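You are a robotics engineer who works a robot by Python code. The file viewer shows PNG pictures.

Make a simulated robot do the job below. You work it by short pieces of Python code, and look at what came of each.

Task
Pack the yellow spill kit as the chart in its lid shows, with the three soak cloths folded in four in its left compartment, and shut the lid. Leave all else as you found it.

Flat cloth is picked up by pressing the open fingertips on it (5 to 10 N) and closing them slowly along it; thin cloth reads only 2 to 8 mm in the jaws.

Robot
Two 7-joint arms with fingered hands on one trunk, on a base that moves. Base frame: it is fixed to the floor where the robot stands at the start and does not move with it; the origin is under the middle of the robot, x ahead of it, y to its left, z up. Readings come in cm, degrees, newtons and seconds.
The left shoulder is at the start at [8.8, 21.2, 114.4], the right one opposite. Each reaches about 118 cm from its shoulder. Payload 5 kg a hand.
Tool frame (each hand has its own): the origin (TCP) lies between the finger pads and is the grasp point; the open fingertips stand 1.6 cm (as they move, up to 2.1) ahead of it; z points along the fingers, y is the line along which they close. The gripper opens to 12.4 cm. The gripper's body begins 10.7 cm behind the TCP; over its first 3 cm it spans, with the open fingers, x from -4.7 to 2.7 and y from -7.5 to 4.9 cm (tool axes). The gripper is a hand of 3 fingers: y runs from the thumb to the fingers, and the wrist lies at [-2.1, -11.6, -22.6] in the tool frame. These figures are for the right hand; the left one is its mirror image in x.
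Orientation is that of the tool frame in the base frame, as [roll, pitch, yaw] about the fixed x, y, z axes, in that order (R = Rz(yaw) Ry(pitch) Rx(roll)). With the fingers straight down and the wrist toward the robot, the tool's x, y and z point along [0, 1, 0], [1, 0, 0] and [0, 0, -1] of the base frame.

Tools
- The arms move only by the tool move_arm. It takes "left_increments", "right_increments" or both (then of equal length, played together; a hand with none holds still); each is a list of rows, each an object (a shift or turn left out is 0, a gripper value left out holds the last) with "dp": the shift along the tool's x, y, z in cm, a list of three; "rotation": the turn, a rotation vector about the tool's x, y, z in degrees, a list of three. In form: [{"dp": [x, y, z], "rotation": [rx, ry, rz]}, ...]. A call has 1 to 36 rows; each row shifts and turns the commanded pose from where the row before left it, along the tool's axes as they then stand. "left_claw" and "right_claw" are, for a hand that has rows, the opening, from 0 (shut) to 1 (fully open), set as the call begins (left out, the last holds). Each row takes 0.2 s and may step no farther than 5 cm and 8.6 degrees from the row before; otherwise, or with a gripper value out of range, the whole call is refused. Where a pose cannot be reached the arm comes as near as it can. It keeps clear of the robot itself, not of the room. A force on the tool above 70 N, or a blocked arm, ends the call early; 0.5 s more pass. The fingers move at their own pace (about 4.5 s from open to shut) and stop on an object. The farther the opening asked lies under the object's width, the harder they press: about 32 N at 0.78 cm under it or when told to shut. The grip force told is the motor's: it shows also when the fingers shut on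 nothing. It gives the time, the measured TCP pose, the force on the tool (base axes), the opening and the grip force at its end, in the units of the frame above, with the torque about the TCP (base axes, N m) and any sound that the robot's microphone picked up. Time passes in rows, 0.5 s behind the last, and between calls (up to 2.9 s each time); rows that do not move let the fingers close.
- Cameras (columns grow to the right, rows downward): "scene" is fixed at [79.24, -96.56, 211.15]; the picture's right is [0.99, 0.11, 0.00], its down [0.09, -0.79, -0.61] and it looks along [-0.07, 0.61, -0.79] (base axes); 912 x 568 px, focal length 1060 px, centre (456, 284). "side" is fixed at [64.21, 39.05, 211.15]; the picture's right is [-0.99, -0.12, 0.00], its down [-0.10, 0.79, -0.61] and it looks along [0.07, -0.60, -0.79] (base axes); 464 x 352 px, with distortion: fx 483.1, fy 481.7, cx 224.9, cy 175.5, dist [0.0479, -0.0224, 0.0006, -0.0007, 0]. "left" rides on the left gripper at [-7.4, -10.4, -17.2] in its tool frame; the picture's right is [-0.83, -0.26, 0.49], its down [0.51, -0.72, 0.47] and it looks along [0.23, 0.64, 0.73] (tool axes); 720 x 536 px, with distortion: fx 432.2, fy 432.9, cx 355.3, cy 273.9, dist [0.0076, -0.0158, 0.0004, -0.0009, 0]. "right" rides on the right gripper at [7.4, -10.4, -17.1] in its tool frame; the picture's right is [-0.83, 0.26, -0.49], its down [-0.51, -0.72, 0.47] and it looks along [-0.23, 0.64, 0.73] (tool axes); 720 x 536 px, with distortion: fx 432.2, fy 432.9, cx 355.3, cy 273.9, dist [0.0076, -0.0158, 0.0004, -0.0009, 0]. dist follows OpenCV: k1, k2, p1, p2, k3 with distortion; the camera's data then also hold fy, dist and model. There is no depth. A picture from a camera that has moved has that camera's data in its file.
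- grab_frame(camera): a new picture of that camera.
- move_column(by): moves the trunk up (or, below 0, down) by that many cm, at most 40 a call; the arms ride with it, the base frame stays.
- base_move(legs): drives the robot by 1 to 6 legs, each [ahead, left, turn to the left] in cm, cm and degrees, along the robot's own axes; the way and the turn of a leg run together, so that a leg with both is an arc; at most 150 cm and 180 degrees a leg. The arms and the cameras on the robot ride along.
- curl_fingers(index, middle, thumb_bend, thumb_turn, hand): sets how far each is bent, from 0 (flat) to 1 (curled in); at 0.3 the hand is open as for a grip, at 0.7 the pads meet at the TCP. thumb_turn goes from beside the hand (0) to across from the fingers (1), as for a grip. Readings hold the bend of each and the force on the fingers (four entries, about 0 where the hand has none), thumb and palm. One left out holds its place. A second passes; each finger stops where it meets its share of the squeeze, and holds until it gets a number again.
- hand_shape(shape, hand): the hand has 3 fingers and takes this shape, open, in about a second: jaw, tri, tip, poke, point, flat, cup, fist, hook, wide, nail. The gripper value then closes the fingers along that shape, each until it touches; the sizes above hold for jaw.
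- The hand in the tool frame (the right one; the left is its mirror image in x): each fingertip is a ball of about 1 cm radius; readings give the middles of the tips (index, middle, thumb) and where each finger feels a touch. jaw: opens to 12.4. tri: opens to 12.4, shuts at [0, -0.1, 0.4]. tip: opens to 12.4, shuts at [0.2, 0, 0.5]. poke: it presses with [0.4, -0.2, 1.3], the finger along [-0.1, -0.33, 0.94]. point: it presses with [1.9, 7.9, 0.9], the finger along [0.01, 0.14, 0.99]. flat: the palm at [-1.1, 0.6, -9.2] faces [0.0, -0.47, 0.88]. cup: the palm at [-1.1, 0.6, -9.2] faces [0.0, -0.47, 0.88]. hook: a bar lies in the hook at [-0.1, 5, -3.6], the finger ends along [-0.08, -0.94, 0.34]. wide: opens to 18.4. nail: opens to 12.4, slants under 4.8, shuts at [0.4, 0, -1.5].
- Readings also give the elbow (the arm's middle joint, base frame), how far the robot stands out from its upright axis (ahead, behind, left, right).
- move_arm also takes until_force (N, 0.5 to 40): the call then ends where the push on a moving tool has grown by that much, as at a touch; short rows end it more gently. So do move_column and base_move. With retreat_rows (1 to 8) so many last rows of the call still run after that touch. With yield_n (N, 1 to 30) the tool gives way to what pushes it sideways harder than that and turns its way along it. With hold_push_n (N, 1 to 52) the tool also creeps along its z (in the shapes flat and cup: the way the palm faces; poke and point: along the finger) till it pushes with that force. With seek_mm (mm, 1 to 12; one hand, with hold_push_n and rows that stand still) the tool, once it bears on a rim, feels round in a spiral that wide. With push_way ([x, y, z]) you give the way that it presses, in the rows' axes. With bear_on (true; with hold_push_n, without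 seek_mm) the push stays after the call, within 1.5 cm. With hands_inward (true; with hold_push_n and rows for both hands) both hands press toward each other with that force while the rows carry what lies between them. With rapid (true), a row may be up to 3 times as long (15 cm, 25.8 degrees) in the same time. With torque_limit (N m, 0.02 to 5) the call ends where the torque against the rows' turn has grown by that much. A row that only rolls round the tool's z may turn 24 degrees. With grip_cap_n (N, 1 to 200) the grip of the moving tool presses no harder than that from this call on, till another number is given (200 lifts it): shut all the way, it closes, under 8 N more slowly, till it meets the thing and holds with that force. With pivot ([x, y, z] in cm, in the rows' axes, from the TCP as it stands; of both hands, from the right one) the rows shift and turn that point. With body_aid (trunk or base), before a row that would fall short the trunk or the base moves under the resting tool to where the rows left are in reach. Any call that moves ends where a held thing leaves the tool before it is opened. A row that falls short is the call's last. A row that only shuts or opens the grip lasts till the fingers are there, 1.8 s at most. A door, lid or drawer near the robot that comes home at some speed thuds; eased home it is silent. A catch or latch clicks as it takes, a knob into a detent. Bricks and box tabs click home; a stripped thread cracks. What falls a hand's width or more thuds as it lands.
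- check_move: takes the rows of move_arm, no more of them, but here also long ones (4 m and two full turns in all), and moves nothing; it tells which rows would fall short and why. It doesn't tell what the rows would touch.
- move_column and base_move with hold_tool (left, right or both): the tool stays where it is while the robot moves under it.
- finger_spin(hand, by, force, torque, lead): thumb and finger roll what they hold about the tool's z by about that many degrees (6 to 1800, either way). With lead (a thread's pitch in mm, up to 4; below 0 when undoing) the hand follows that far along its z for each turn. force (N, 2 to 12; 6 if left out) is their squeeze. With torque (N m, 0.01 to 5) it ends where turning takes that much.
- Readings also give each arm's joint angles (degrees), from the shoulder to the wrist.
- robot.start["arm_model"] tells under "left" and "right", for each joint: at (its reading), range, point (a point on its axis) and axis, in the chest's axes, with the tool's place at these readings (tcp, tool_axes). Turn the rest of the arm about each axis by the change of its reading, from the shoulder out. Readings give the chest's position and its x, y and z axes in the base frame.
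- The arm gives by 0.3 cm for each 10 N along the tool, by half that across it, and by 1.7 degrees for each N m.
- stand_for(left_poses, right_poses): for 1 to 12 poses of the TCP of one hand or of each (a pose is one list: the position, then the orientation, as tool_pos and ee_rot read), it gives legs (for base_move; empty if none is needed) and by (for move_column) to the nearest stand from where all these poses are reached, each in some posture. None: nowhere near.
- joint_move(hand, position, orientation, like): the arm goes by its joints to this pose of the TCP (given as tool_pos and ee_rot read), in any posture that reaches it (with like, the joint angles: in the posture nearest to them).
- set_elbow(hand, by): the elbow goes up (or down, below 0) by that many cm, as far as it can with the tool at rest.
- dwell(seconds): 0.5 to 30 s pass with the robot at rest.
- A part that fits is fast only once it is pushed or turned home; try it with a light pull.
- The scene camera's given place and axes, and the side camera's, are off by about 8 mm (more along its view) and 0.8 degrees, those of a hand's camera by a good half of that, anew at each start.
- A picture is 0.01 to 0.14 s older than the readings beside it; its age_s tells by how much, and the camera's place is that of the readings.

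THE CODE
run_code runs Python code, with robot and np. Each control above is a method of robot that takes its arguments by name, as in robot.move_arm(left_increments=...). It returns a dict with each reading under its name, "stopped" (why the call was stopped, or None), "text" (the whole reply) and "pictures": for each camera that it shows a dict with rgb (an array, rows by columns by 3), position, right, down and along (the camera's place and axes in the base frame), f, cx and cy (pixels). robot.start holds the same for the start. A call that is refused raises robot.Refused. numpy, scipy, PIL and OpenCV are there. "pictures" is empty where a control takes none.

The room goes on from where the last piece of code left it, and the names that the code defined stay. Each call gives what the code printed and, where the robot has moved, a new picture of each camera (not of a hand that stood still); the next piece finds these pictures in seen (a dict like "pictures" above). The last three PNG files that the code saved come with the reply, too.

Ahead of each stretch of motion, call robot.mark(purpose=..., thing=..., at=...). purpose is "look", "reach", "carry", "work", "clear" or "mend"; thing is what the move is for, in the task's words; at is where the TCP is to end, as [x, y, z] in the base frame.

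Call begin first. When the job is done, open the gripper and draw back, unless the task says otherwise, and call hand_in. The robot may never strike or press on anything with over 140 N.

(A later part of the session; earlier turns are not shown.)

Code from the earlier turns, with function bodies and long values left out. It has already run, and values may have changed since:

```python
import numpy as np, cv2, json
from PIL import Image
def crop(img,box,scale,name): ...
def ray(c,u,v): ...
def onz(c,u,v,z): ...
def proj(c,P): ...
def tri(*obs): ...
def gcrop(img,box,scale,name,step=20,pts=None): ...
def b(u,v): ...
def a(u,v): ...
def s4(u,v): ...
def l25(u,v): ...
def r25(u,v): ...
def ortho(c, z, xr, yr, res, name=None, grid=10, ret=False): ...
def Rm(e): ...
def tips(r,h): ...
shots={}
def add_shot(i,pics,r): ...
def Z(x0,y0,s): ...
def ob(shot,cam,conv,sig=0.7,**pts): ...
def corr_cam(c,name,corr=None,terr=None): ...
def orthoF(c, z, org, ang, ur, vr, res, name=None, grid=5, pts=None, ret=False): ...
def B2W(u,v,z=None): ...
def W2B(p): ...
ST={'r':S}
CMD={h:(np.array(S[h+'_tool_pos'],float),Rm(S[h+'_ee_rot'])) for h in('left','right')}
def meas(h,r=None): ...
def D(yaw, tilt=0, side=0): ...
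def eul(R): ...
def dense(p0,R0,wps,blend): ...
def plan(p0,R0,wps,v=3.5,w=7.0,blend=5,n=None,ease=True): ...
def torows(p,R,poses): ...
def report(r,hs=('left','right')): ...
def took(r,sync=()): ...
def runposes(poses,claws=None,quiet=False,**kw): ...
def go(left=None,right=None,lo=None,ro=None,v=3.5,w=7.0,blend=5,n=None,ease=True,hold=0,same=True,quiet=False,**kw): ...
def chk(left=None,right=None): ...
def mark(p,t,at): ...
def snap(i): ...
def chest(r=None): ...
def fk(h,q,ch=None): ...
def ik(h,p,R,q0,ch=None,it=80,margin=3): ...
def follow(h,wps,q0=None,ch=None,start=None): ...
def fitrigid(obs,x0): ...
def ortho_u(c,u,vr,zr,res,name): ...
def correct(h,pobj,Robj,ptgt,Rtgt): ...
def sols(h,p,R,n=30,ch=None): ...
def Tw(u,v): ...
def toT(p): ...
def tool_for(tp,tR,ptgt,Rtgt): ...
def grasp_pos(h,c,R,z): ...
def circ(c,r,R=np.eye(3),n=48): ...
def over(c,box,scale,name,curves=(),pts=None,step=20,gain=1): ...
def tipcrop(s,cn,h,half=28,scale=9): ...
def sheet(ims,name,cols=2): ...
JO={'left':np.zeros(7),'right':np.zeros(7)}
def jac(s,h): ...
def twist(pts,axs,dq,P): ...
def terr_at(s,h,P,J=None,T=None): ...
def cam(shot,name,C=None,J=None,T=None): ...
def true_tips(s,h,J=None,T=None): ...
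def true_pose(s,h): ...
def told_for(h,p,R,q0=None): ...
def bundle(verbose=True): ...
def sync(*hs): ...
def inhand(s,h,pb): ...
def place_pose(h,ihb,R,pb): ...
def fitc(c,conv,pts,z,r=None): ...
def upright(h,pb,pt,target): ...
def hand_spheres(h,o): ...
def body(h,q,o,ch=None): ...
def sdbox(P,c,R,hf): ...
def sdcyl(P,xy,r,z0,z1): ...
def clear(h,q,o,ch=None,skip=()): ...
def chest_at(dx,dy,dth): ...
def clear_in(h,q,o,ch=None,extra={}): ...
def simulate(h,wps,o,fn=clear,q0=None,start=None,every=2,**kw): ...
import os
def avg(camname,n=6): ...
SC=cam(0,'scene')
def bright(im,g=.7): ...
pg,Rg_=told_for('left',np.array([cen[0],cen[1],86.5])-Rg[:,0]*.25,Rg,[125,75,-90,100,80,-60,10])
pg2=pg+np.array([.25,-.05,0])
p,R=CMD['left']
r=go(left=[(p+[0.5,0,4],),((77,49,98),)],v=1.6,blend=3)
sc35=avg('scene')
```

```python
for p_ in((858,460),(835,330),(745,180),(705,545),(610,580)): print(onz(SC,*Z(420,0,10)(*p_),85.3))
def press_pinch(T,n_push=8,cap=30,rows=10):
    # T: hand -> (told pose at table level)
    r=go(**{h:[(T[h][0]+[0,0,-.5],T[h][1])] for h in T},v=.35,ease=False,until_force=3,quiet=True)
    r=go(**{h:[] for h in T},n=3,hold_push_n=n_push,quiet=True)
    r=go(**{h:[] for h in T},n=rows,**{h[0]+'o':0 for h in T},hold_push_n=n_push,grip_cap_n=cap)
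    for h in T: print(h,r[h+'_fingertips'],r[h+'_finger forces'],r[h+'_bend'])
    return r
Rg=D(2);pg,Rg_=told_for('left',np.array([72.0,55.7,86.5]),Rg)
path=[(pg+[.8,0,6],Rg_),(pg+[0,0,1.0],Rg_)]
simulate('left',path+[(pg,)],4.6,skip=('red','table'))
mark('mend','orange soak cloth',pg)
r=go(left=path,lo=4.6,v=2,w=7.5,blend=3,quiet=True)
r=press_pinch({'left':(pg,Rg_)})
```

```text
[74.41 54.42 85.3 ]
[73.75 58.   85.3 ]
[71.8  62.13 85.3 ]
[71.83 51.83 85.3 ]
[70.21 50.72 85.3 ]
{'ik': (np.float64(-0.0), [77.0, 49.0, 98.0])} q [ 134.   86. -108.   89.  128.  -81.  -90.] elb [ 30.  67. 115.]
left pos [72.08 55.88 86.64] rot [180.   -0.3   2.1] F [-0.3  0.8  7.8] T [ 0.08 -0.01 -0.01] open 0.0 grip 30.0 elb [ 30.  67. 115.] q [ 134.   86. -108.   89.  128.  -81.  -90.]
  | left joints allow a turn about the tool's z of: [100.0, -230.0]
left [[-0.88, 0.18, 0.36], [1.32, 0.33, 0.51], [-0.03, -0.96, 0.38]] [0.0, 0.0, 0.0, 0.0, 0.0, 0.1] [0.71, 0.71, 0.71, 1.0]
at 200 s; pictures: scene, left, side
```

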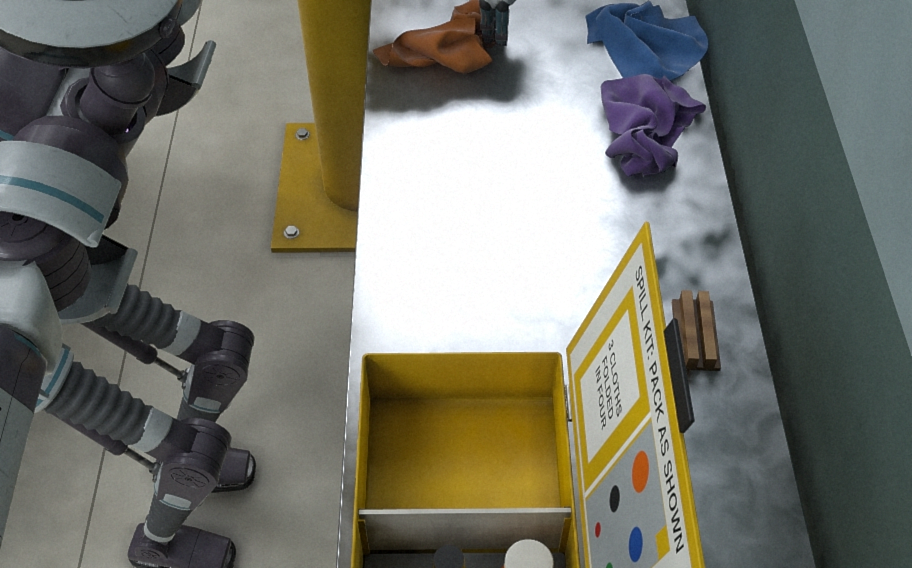

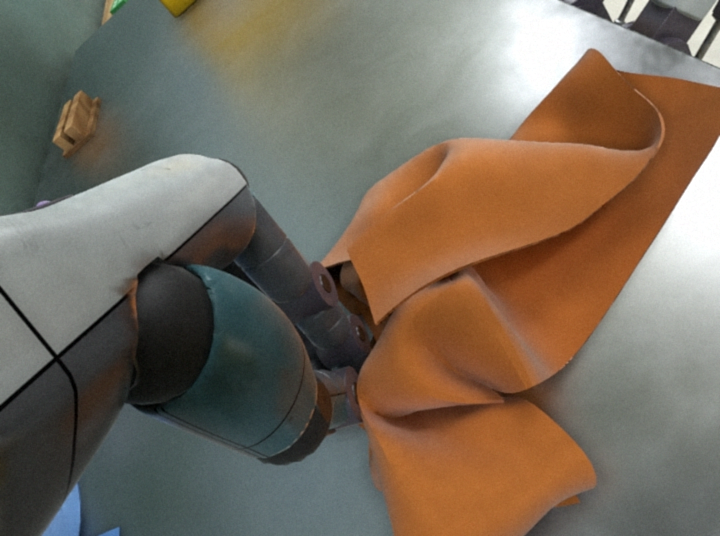

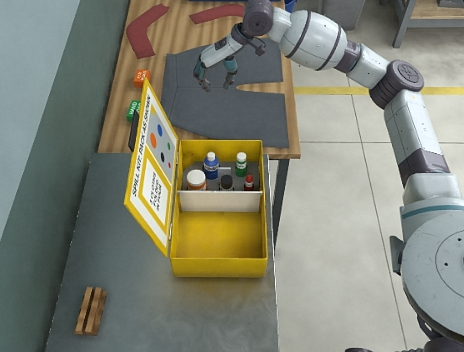

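```python
snap(36)
l36=avg('left');s36=avg('scene')
gcrop(bright(l36['rgb'],.5),(280,240,440,460),4,'t1.png',10)
gcrop(bright(s36['rgb'],.5),(455,0,535,85),10,'t2.png',10)
sheet([Image.open(f't{i}.png') for i in(1,2)],'a.png',2)
for i in(1,2): os.remove(f't{i}.png')
print(r['text'])
```

```text
cell 800 880
clock: 200.4
left_tool_pos: [72.08, 55.88, 86.64]
left_ee_rot: [180.0, -0.3, 2.1]
left_ft_force: [-0.3, 0.8, 7.8]
left_mean force: [-0.03, 0.53, 7.5]
left_torque: [0.08, -0.01, -0.01]
left_opening: 0.0
left_finger_force: 30.0
left_shape: jaw
left_bend: [0.71, 0.71, 0.71, 1.0]
left_finger forces: [0.0, 0.0, 0.0, 0.0, 0.0, 0.1]
left_fingertips: [[-0.88, 0.18, 0.36], [1.32, 0.33, 0.51], [-0.03, -0.96, 0.38]]
left_joint angles: [133.7, 85.8, -107.8, 89.3, 128.2, -80.7, -90.2]
left_elbow: [29.81, 66.51, 114.71]
right_tool_pos: [79.59, -72.28, 109.93]
right_ee_rot: [179.6, -0.1, 100.0]
right_ft_force: [-0.3, -0.2, 0.0]
right_mean force: [-0.44, -0.08, 0.15]
right_torque: [0.04, -0.04, -0.01]
right_opening: 3.53
right_finger_force: 0.1
right_shape: jaw
right_bend: [0.59, 0.58, 0.59, 1.0]
right_finger forces: [0.0, 0.0, 0.1, 0.1, 0.0, 0.1]
right_fingertips: [[0.93, 2.76, 0.55], [-1.59, 2.75, 0.49], [-0.06, -2.93, 0.43]]
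right_joint angles: [118.2, 87.6, -62.4, 85.5, 95.8, -75.9, -12.0]
right_elbow: [27.8, -70.9, 115.69]
left joints allow a turn about the tool's z of: [100.0, -230.0]
trunk travel left (down, up): [-33.7, 22.6]
robot x, y, heading: [13.61, -2.08, -0.2]
stands out: [74.0, 29.0, 81.0, 82.0]
chest position: [20.92, -2.13, 115.63]
chest axes: [[0.837, -0.0014, -0.5472], [0.002, 1.0, 0.0005], [0.5472, -0.0015, 0.837]]
at 200 s; pictures: a.png
```

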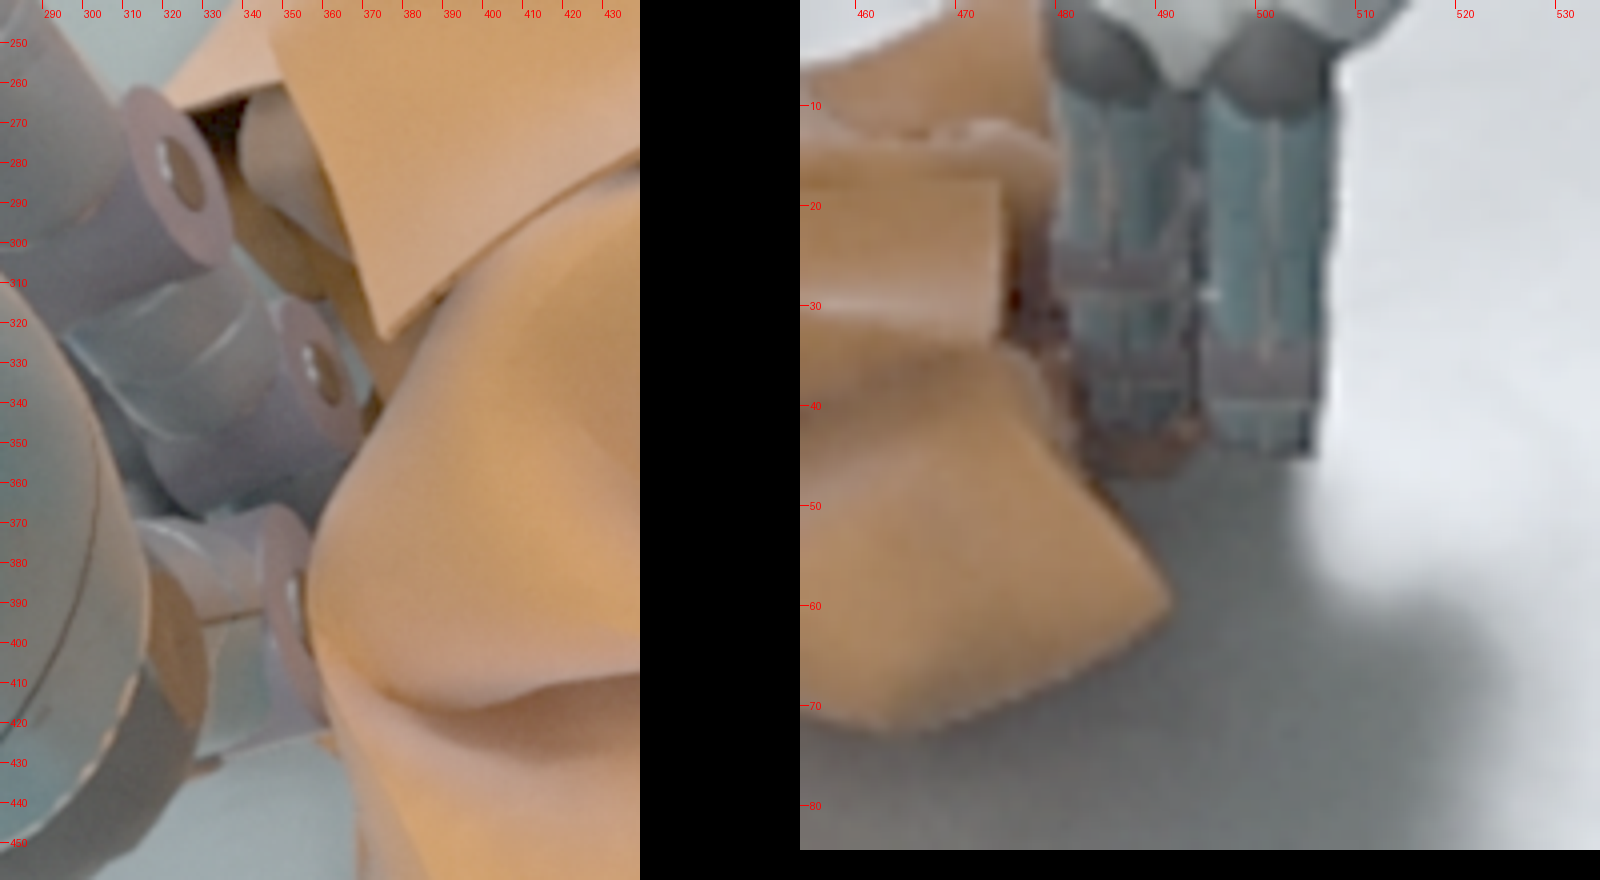

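```python
p,R=CMD['left']
r=go(left=[(p+[0.5,-.3,4],)],v=.6,ease=False);print(r['left_fingertips'],r['left_finger forces'],r['left_bend'])
```

```text
left pos [72.57 55.62 90.29] rot [179.9  -0.2   2.1] F [ 0.3 -0.4 -0.3] T [ 0.05  0.07 -0.06] open 0.0 grip 30.6 elb [ 30.  66. 115.] q [ 135.   86. -105.   89.  128.  -84.  -87.]
  | left joints allow a turn about the tool's z of: [100.0, -230.0]
  off target left [-0.01  0.04 -0.35]
[[-0.88, 0.18, 0.36], [1.32, 0.33, 0.51], [-0.05, -0.83, 0.24]] [0.0, 0.0, 0.0, 0.0, 0.0, 0.0] [0.71, 0.71, 0.71, 1.0]
at 202 s; pictures: scene, left, side
```

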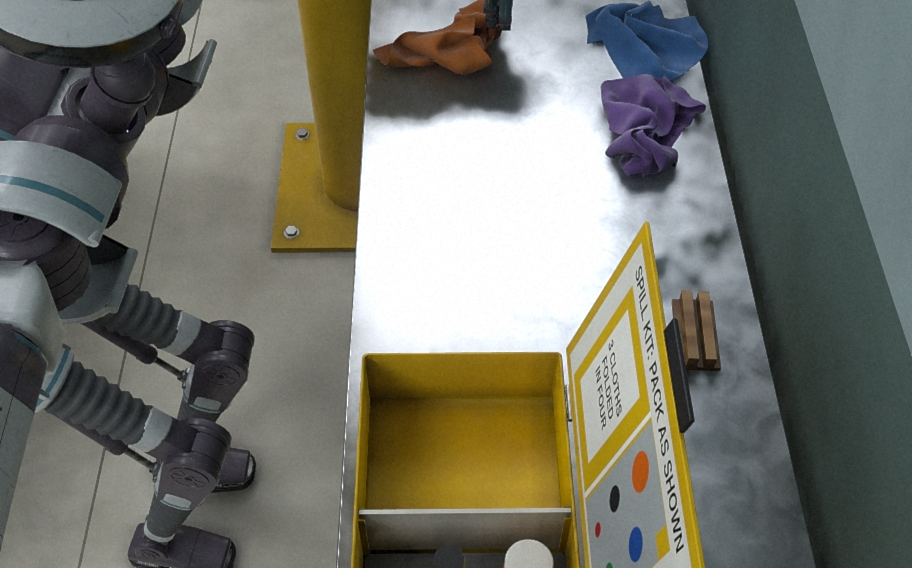

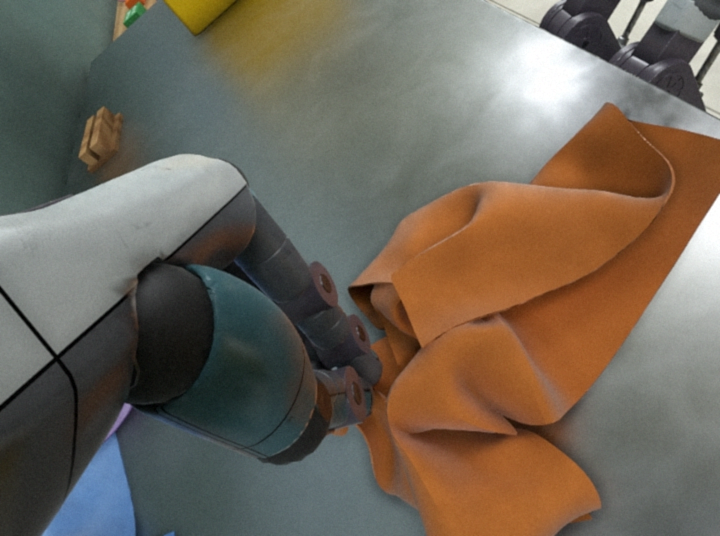

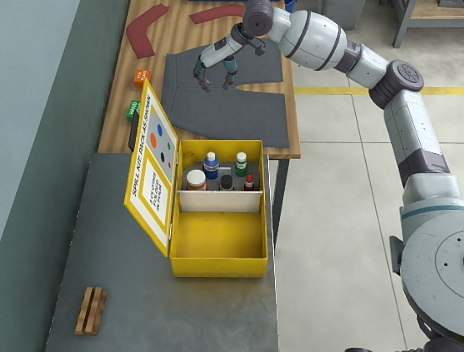

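```python
snap(37);sync('left','right');p,R=CMD['left']
mark('carry','orange soak cloth',(78,18,128))
r=go(left=[((76,48,101),),((78,34,113),D(30))],v=1.8,w=4,blend=6);print(r['left_fingertips'],r['left_finger forces'],r['left_bend'])
```

```text
left pos [ 78.03  33.96 113.  ] rot [-179.8    0.1   29.9] F [ 0.2 -0.1 -0.1] T [ 0.    0.04 -0.03] open 0.0 grip 2.8 elb [ 37.  64. 121.] q [149.  75. -95. 106. 119. -75. -27.]
  | left joints allow a turn about the tool's z of: [120.0, -140.0]
[[-0.91, 0.51, 0.51], [1.66, 0.25, 0.36], [0.15, -0.77, 0.29]] [0.0, 0.1, 0.0, 0.1, 0.1, 0.1] [0.71, 0.72, 0.71, 1.0]
at 207 s; pictures: scene, left, side
```

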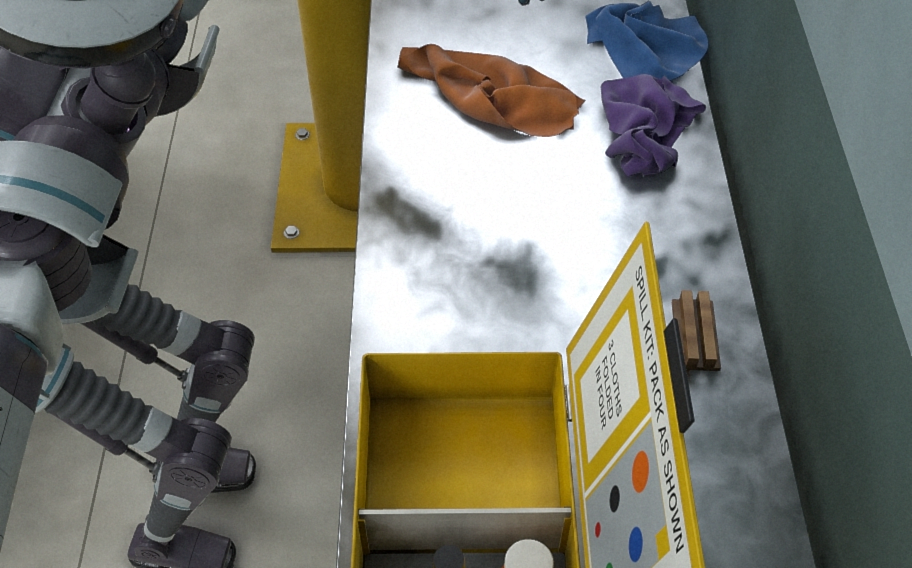

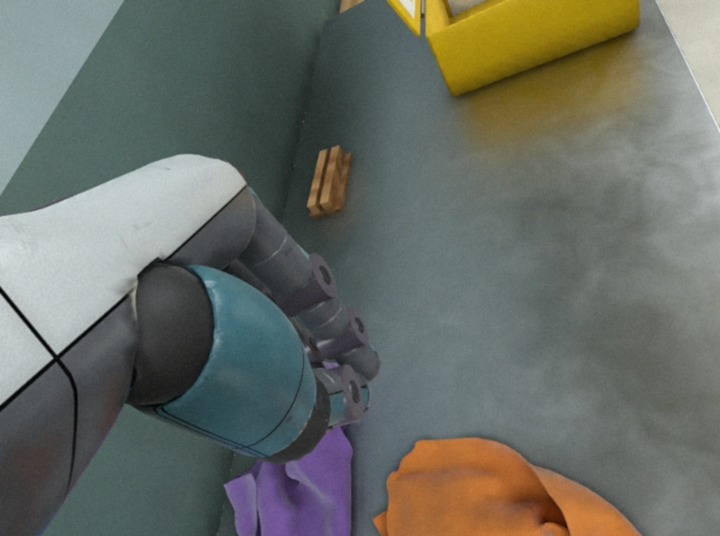

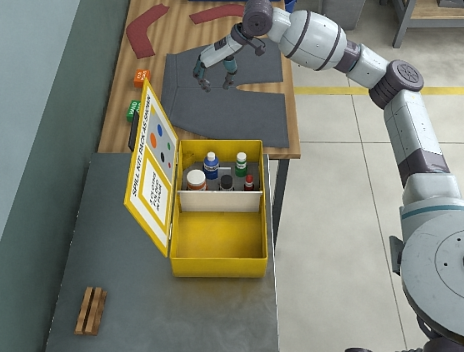

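```python
snap(38);sync('left')
s38=avg('scene');l38=avg('left')
gcrop(bright(s38['rgb'],.75),(390,30,600,150),7,'a.png',10)
gcrop(bright(l38['rgb'],.8),(350,420,660,536),4.5,'b.png',10)
def cc(pic,name):
    if name in('left','right'):
        r_=ST['r'];_,_,pts,axs=fk(name,r_[name+'_joint angles'],chest(r_))
        return corr_cam(pic,name,terr=twist(pts,axs,JO[name],pic['position']))
    return corr_cam(pic,name)
def topview(pic,name,xr,yr,res,fn,z=85.2,g=.75,pts=None,grid=5):
    c=dict(cc(pic,name));c['rgb']=bright(c['rgb'],g);orthoF(c,z,(0,0),0,xr,yr,res,fn,grid=grid,pts=pts)
topview(s38,'scene',(50,95),(25,62),24,'c.png')
```

```text
at 207 s; pictures: a.png, b.png, c.png
```

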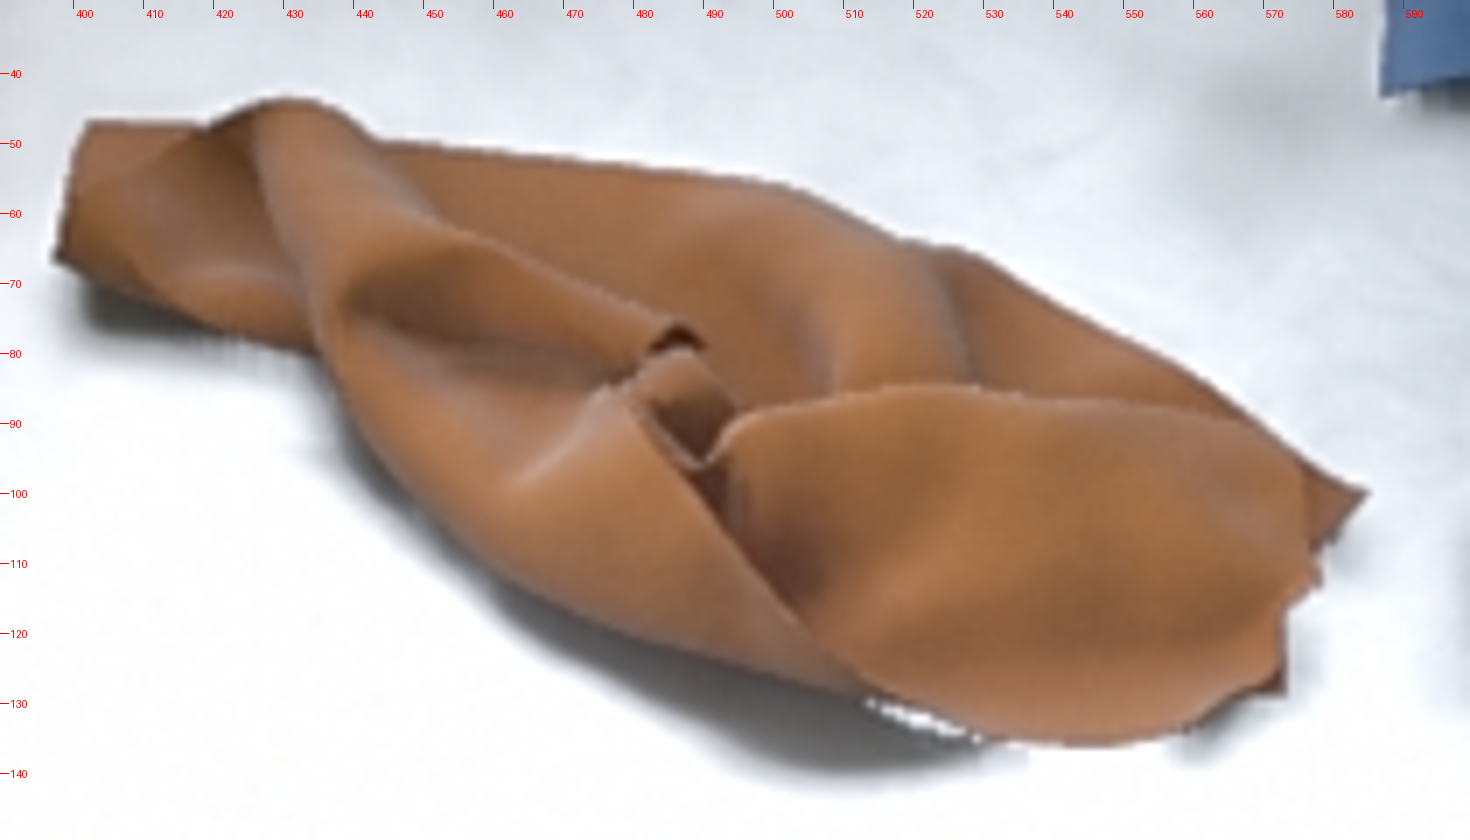

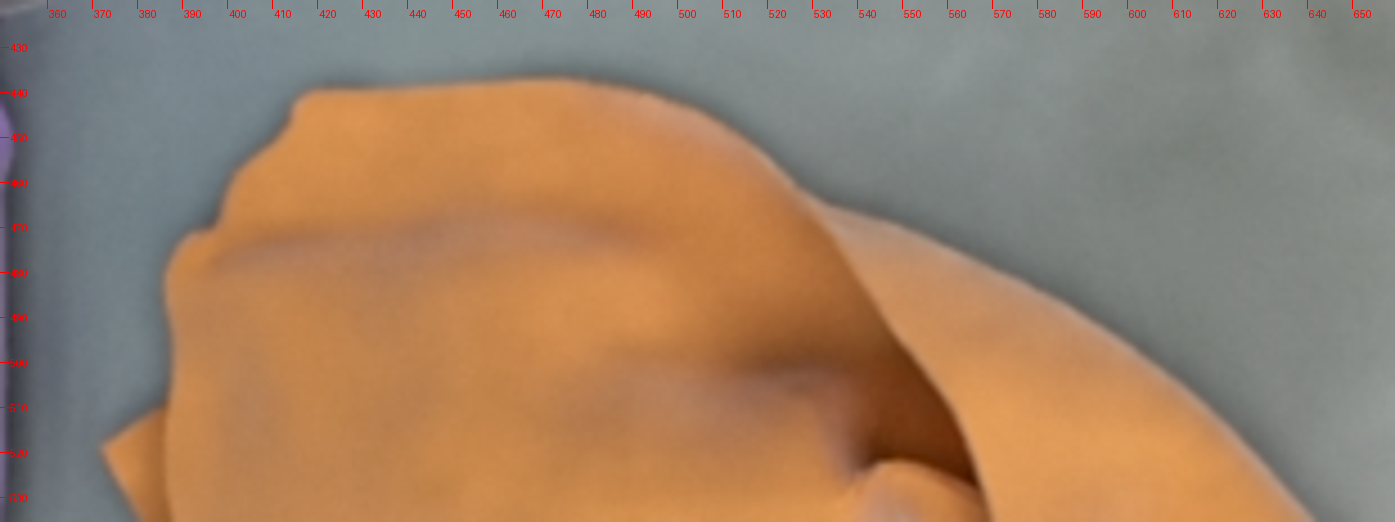

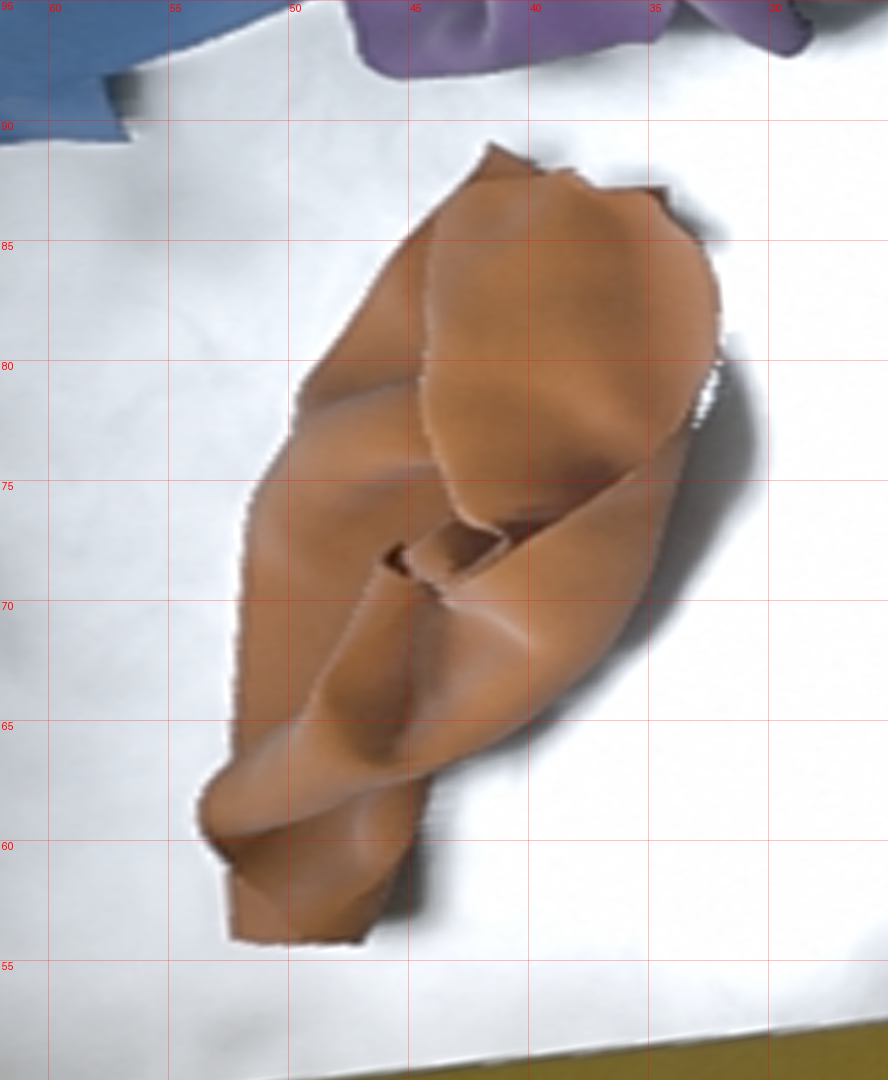

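```python
Rg=D(51);pg,Rg_=told_for('left',np.array([82.6,44.0,86.5]),Rg)
mark('mend','orange soak cloth',pg)
r=go(left=[(pg+[-1,2.5,9],Rg_)],lo=5.5,v=2.2,w=6);sync('left')
```

```text
left pos [81.55 46.68 95.49] rot [179.9   0.4  51.2] F [ 0.1  0.1 -0.1] T [-0.01  0.03 -0.03] open 5.57 grip 0.1 elb [ 31.  66. 116.] q [ 140.   84. -104.  103.  107.  -58.  -24.]
  | left joints allow a turn about the tool's z of: [150.0, -180.0]
at 210 s; pictures: scene, left, side
```

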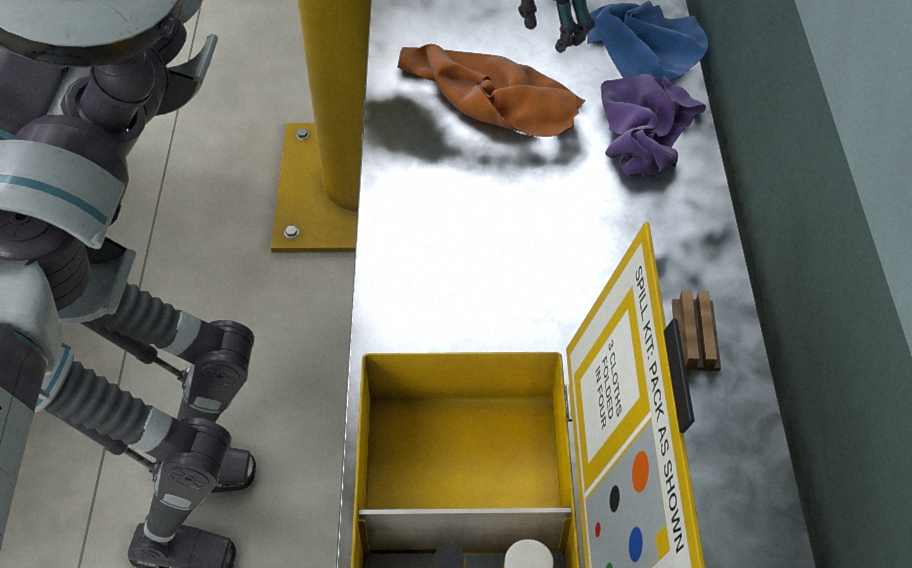

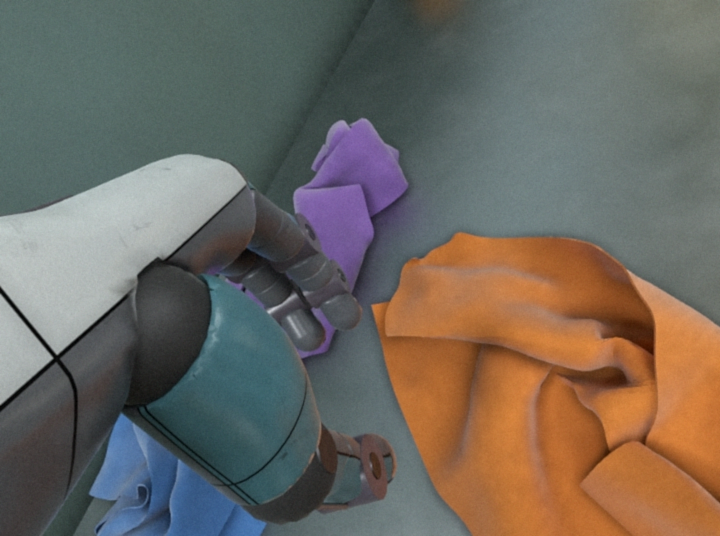

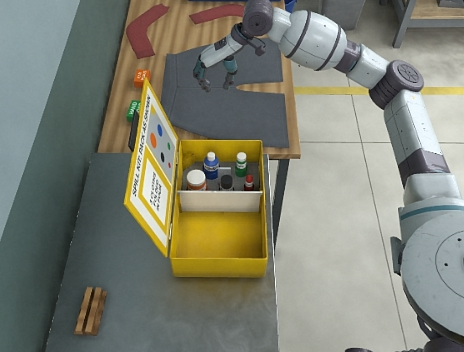

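```python
snap(39);l39=avg('left',4)
topview(l39,'left',(66,93),(28,53),36,'a.png',g=.85,grid=2)
gcrop(bright(l39['rgb'],.85),(350,215,720,536),3.6,'b.png',20)
c=cc(l39,'left')
print('O5',tri((SC,585,99.5),(c,371.5,305)))
print('O4?',tri((SC,490,80),(c,581,484)))
```

```text
O5 (array([88.98, 40.42, 86.33]), [0.01, 0.01])
O4? (array([72.31, 45.17, 85.09]), [0.02, 0.02])
at 210 s; pictures: a.png, b.png
```

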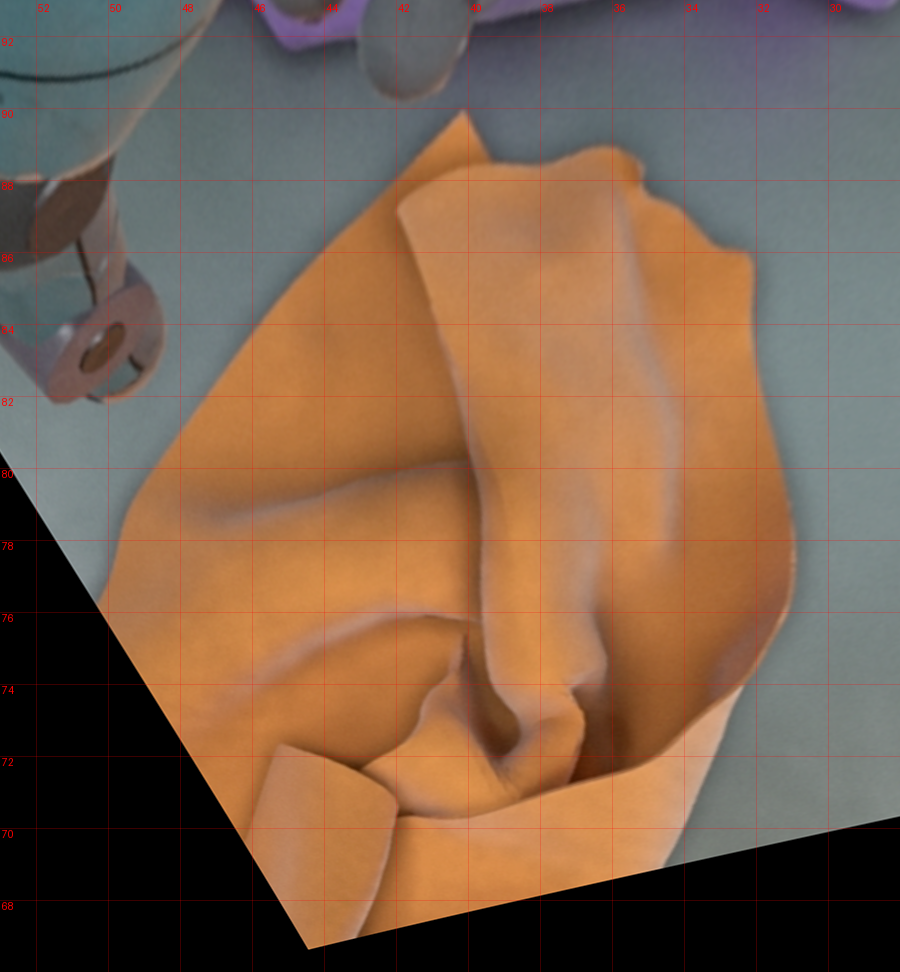

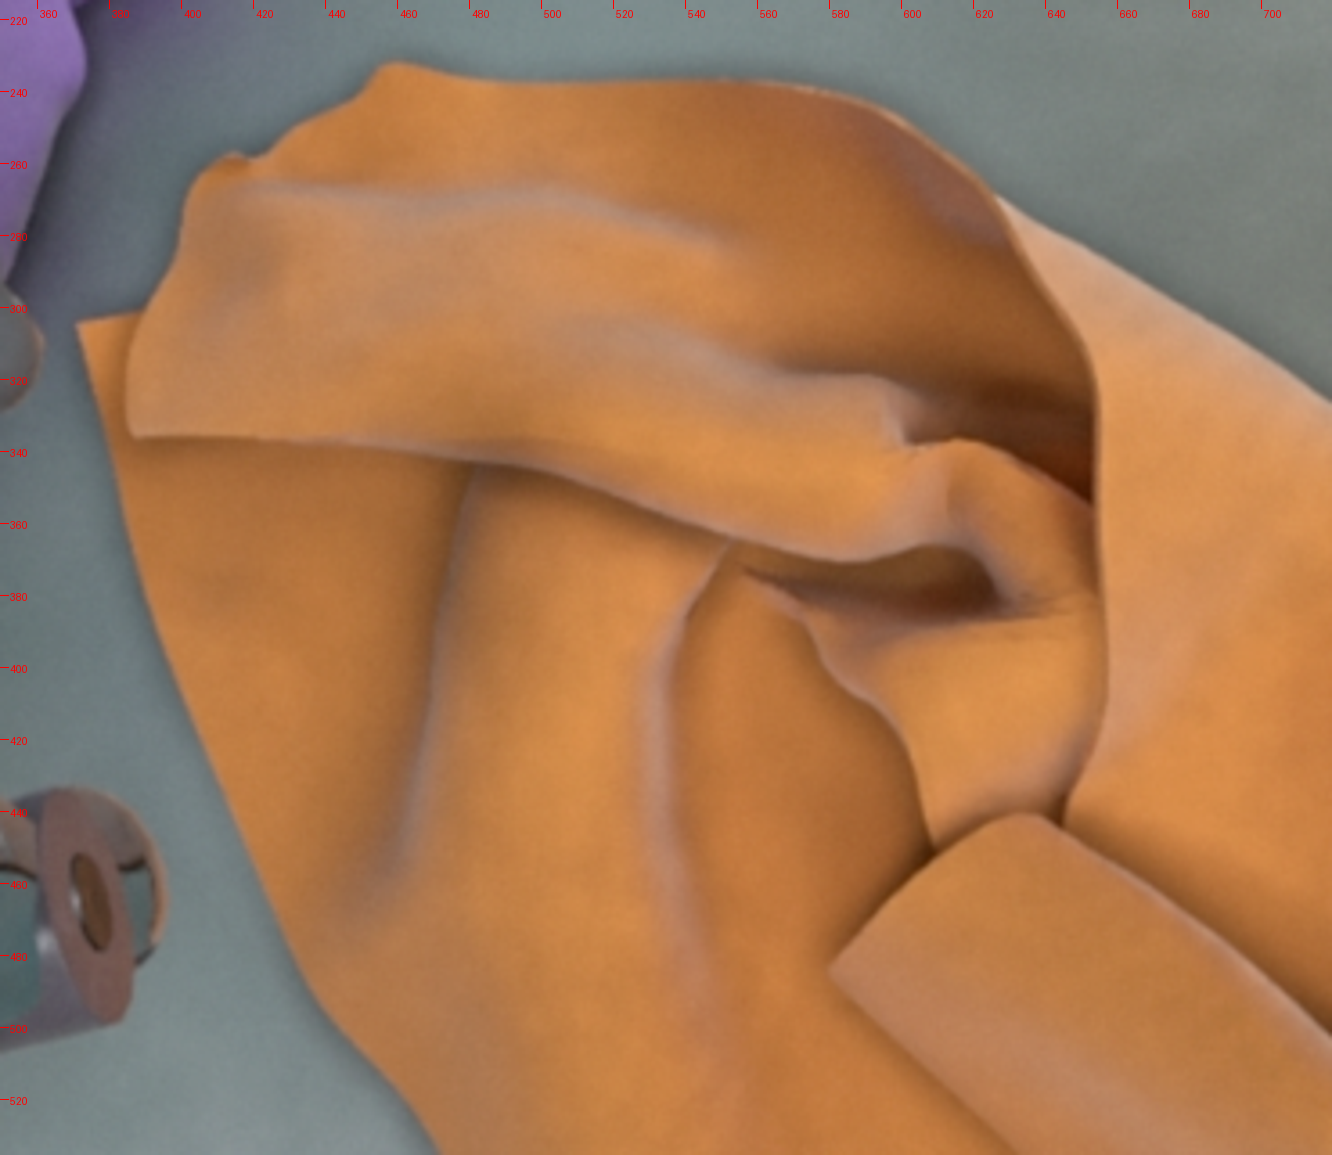

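```python
Rg=D(52);pg,Rg_=told_for('left',np.array([80.9,45.7,86.6]),Rg)
r=go(left=[(pg+[0,0,3],Rg_),(pg+[0,0,1.0],Rg_)],v=1.8,blend=2,quiet=True);print(tips(r,'left'))
r=press_pinch({'left':(pg,Rg_)},rows=12)
```

```text
[[83.39 43.06 87.12]
 [84.86 44.95 87.12]
 [77.97 48.36 87.22]]
left pos [80.93 45.93 86.69] rot [-180.    -0.5   52.3] F [-0.1  0.9  6.8] T [ 0.1   0.07 -0.02] open 0.0 grip 29.9 elb [ 31.  66. 115.] q [ 131.   85. -105.  105.  102.  -48.  -24.]
  | left joints allow a turn about the tool's z of: [160.0, -170.0]
left [[-0.95, 0.49, 0.58], [1.7, 0.3, 0.44], [-0.05, -1.31, 0.43]] [0.1, 0.1, 0.0, 0.1, 0.0, 0.0] [0.69, 0.71, 0.7, 1.0]
at 219 s; pictures: scene, left, side
```

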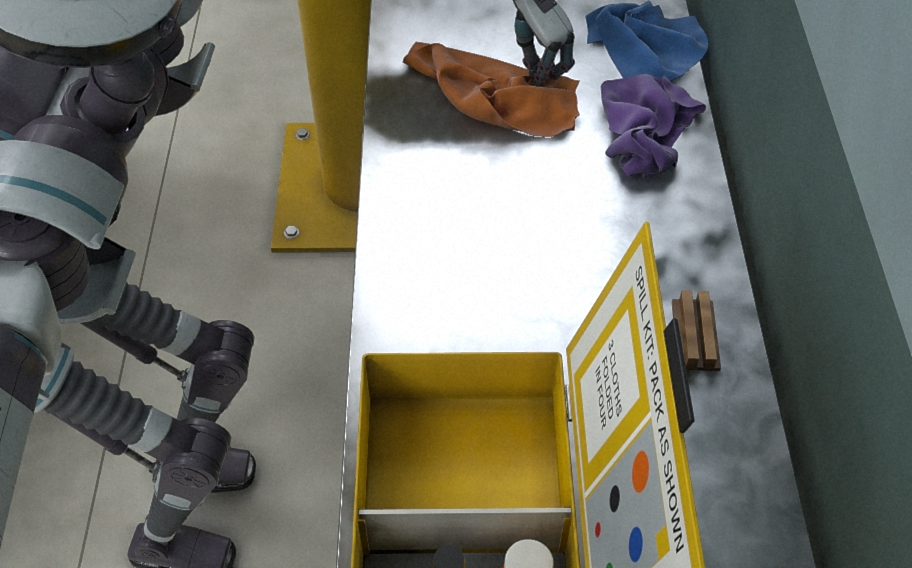

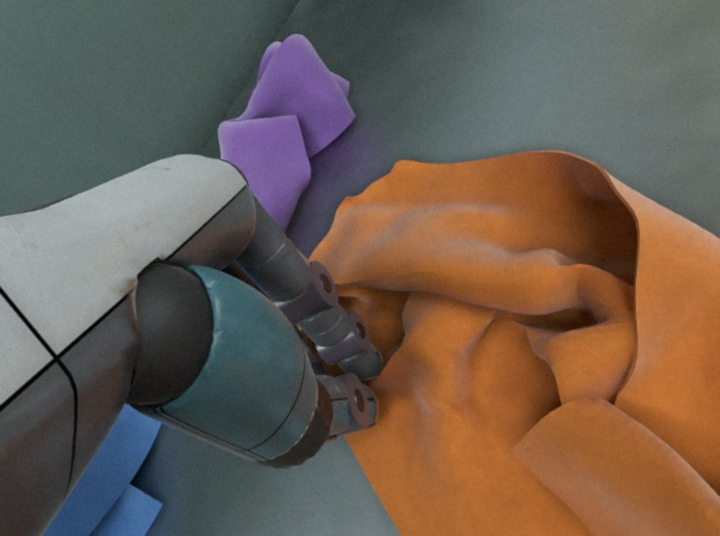

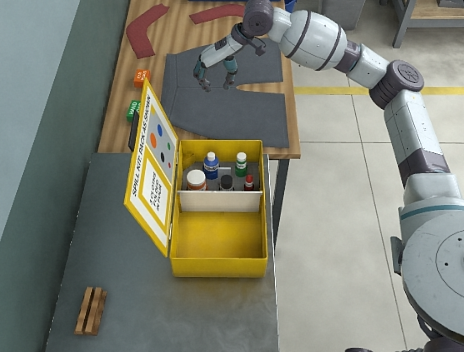

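```python
snap(40)
l40=avg('left',4);s40=avg('scene',4)
gcrop(bright(l40['rgb'],.55),(280,260,460,470),4,'t1.png',10)
gcrop(bright(s40['rgb'],.55),(500,30,590,120),10,'t2.png',10)
sheet([Image.open(f't{i}.png') for i in(1,2)],'a.png',2)
for i in(1,2): os.remove(f't{i}.png')
```

```text
cell 900 900
at 220 s; pictures: a.png
```

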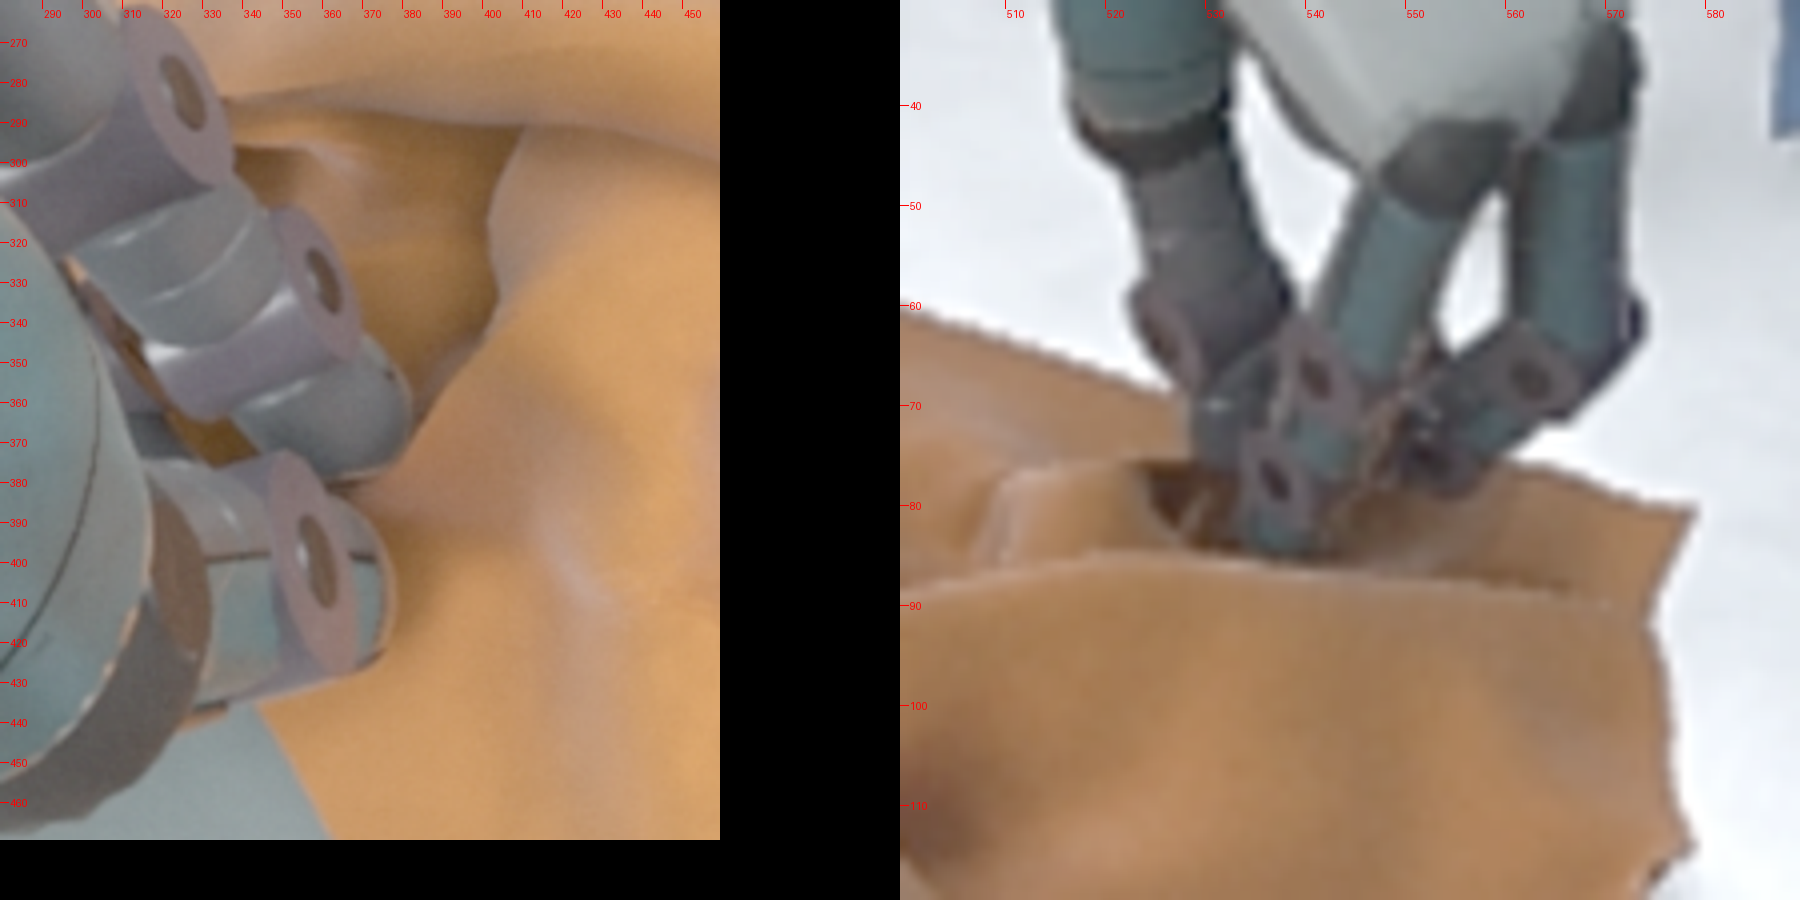

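```python
p,R=CMD['left']
mark('carry','orange soak cloth',(78,14,127))
r=go(left=[(p+[0,0,6],),((79,38,104),)],right=[((70,-55,110),D(110))],v=1.6,w=4,blend=5);print(r['left_fingertips'],r['left_bend'])
if r['left_finger_force']>15:
    r=go(left=[((78,26,119),),((78,14,127),D(60))],right=[((62,-22,108),D(135))],v=2.0,w=4,blend=6);print(r['left_fingertips'],r['left_bend'])
```

```text
left pos [ 79.1   38.11 103.72] rot [-180.    -0.4   52.1] F [ 0.  -0.3 -0.2] T [0.05 0.   0.01] open 0.0 grip 29.9 elb [ 32.  66. 117.] q [142.  82. -96. 113. 102. -64.  -8.]
right pos [ 69.99 -54.96 109.9 ] rot [179.9   0.1 110. ] F [-0.3  0.   0. ] T [-0.01 -0.03 -0.01] open 3.53 grip 0.0 elb [ 20. -71. 117.] q [117.  97. -61. 114. 101. -73.  -1.]
  | left joints allow a turn about the tool's z of: [170.0, -170.0] | right joints allow a turn about the tool's z of: [80.0, -90.0]
  off target left [ 0.1   0.11 -0.28]
[[-0.95, 0.49, 0.58], [1.76, 0.2, 0.48], [-0.05, -1.31, 0.43]] [0.69, 0.72, 0.7, 1.0]
left pos [ 78.23  14.24 126.81] rot [180.    0.1  60.3] F [-0.1 -0.2 -0.2] T [ 0.04 -0.01 -0.01] open 0.0 grip 29.9 elb [ 49.  56. 130.] q [152.  55. -80. 111. 100. -82.  31.]
right pos [ 61.93 -21.97 107.94] rot [179.8   0.1 135.1] F [ 0.   0.  -0.1] T [ 0.01 -0.01  0.  ] open 3.53 grip 0.2 elb [ 37. -69. 115.] q [118.  76. -57. 142.  98. -74.  23.]
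  | left joints allow a turn about the tool's z of: [130.0, -90.0] | right joints allow a turn about the tool's z of: [10.0, -200.0]
  off target left [ 0.23  0.24 -0.19]
[[-0.95, 0.49, 0.58], [1.76, 0.2, 0.48], [0.1, -1.31, 0.4]] [0.69, 0.72, 0.7, 1.0]
at 228 s; pictures: scene, right, left, side
```

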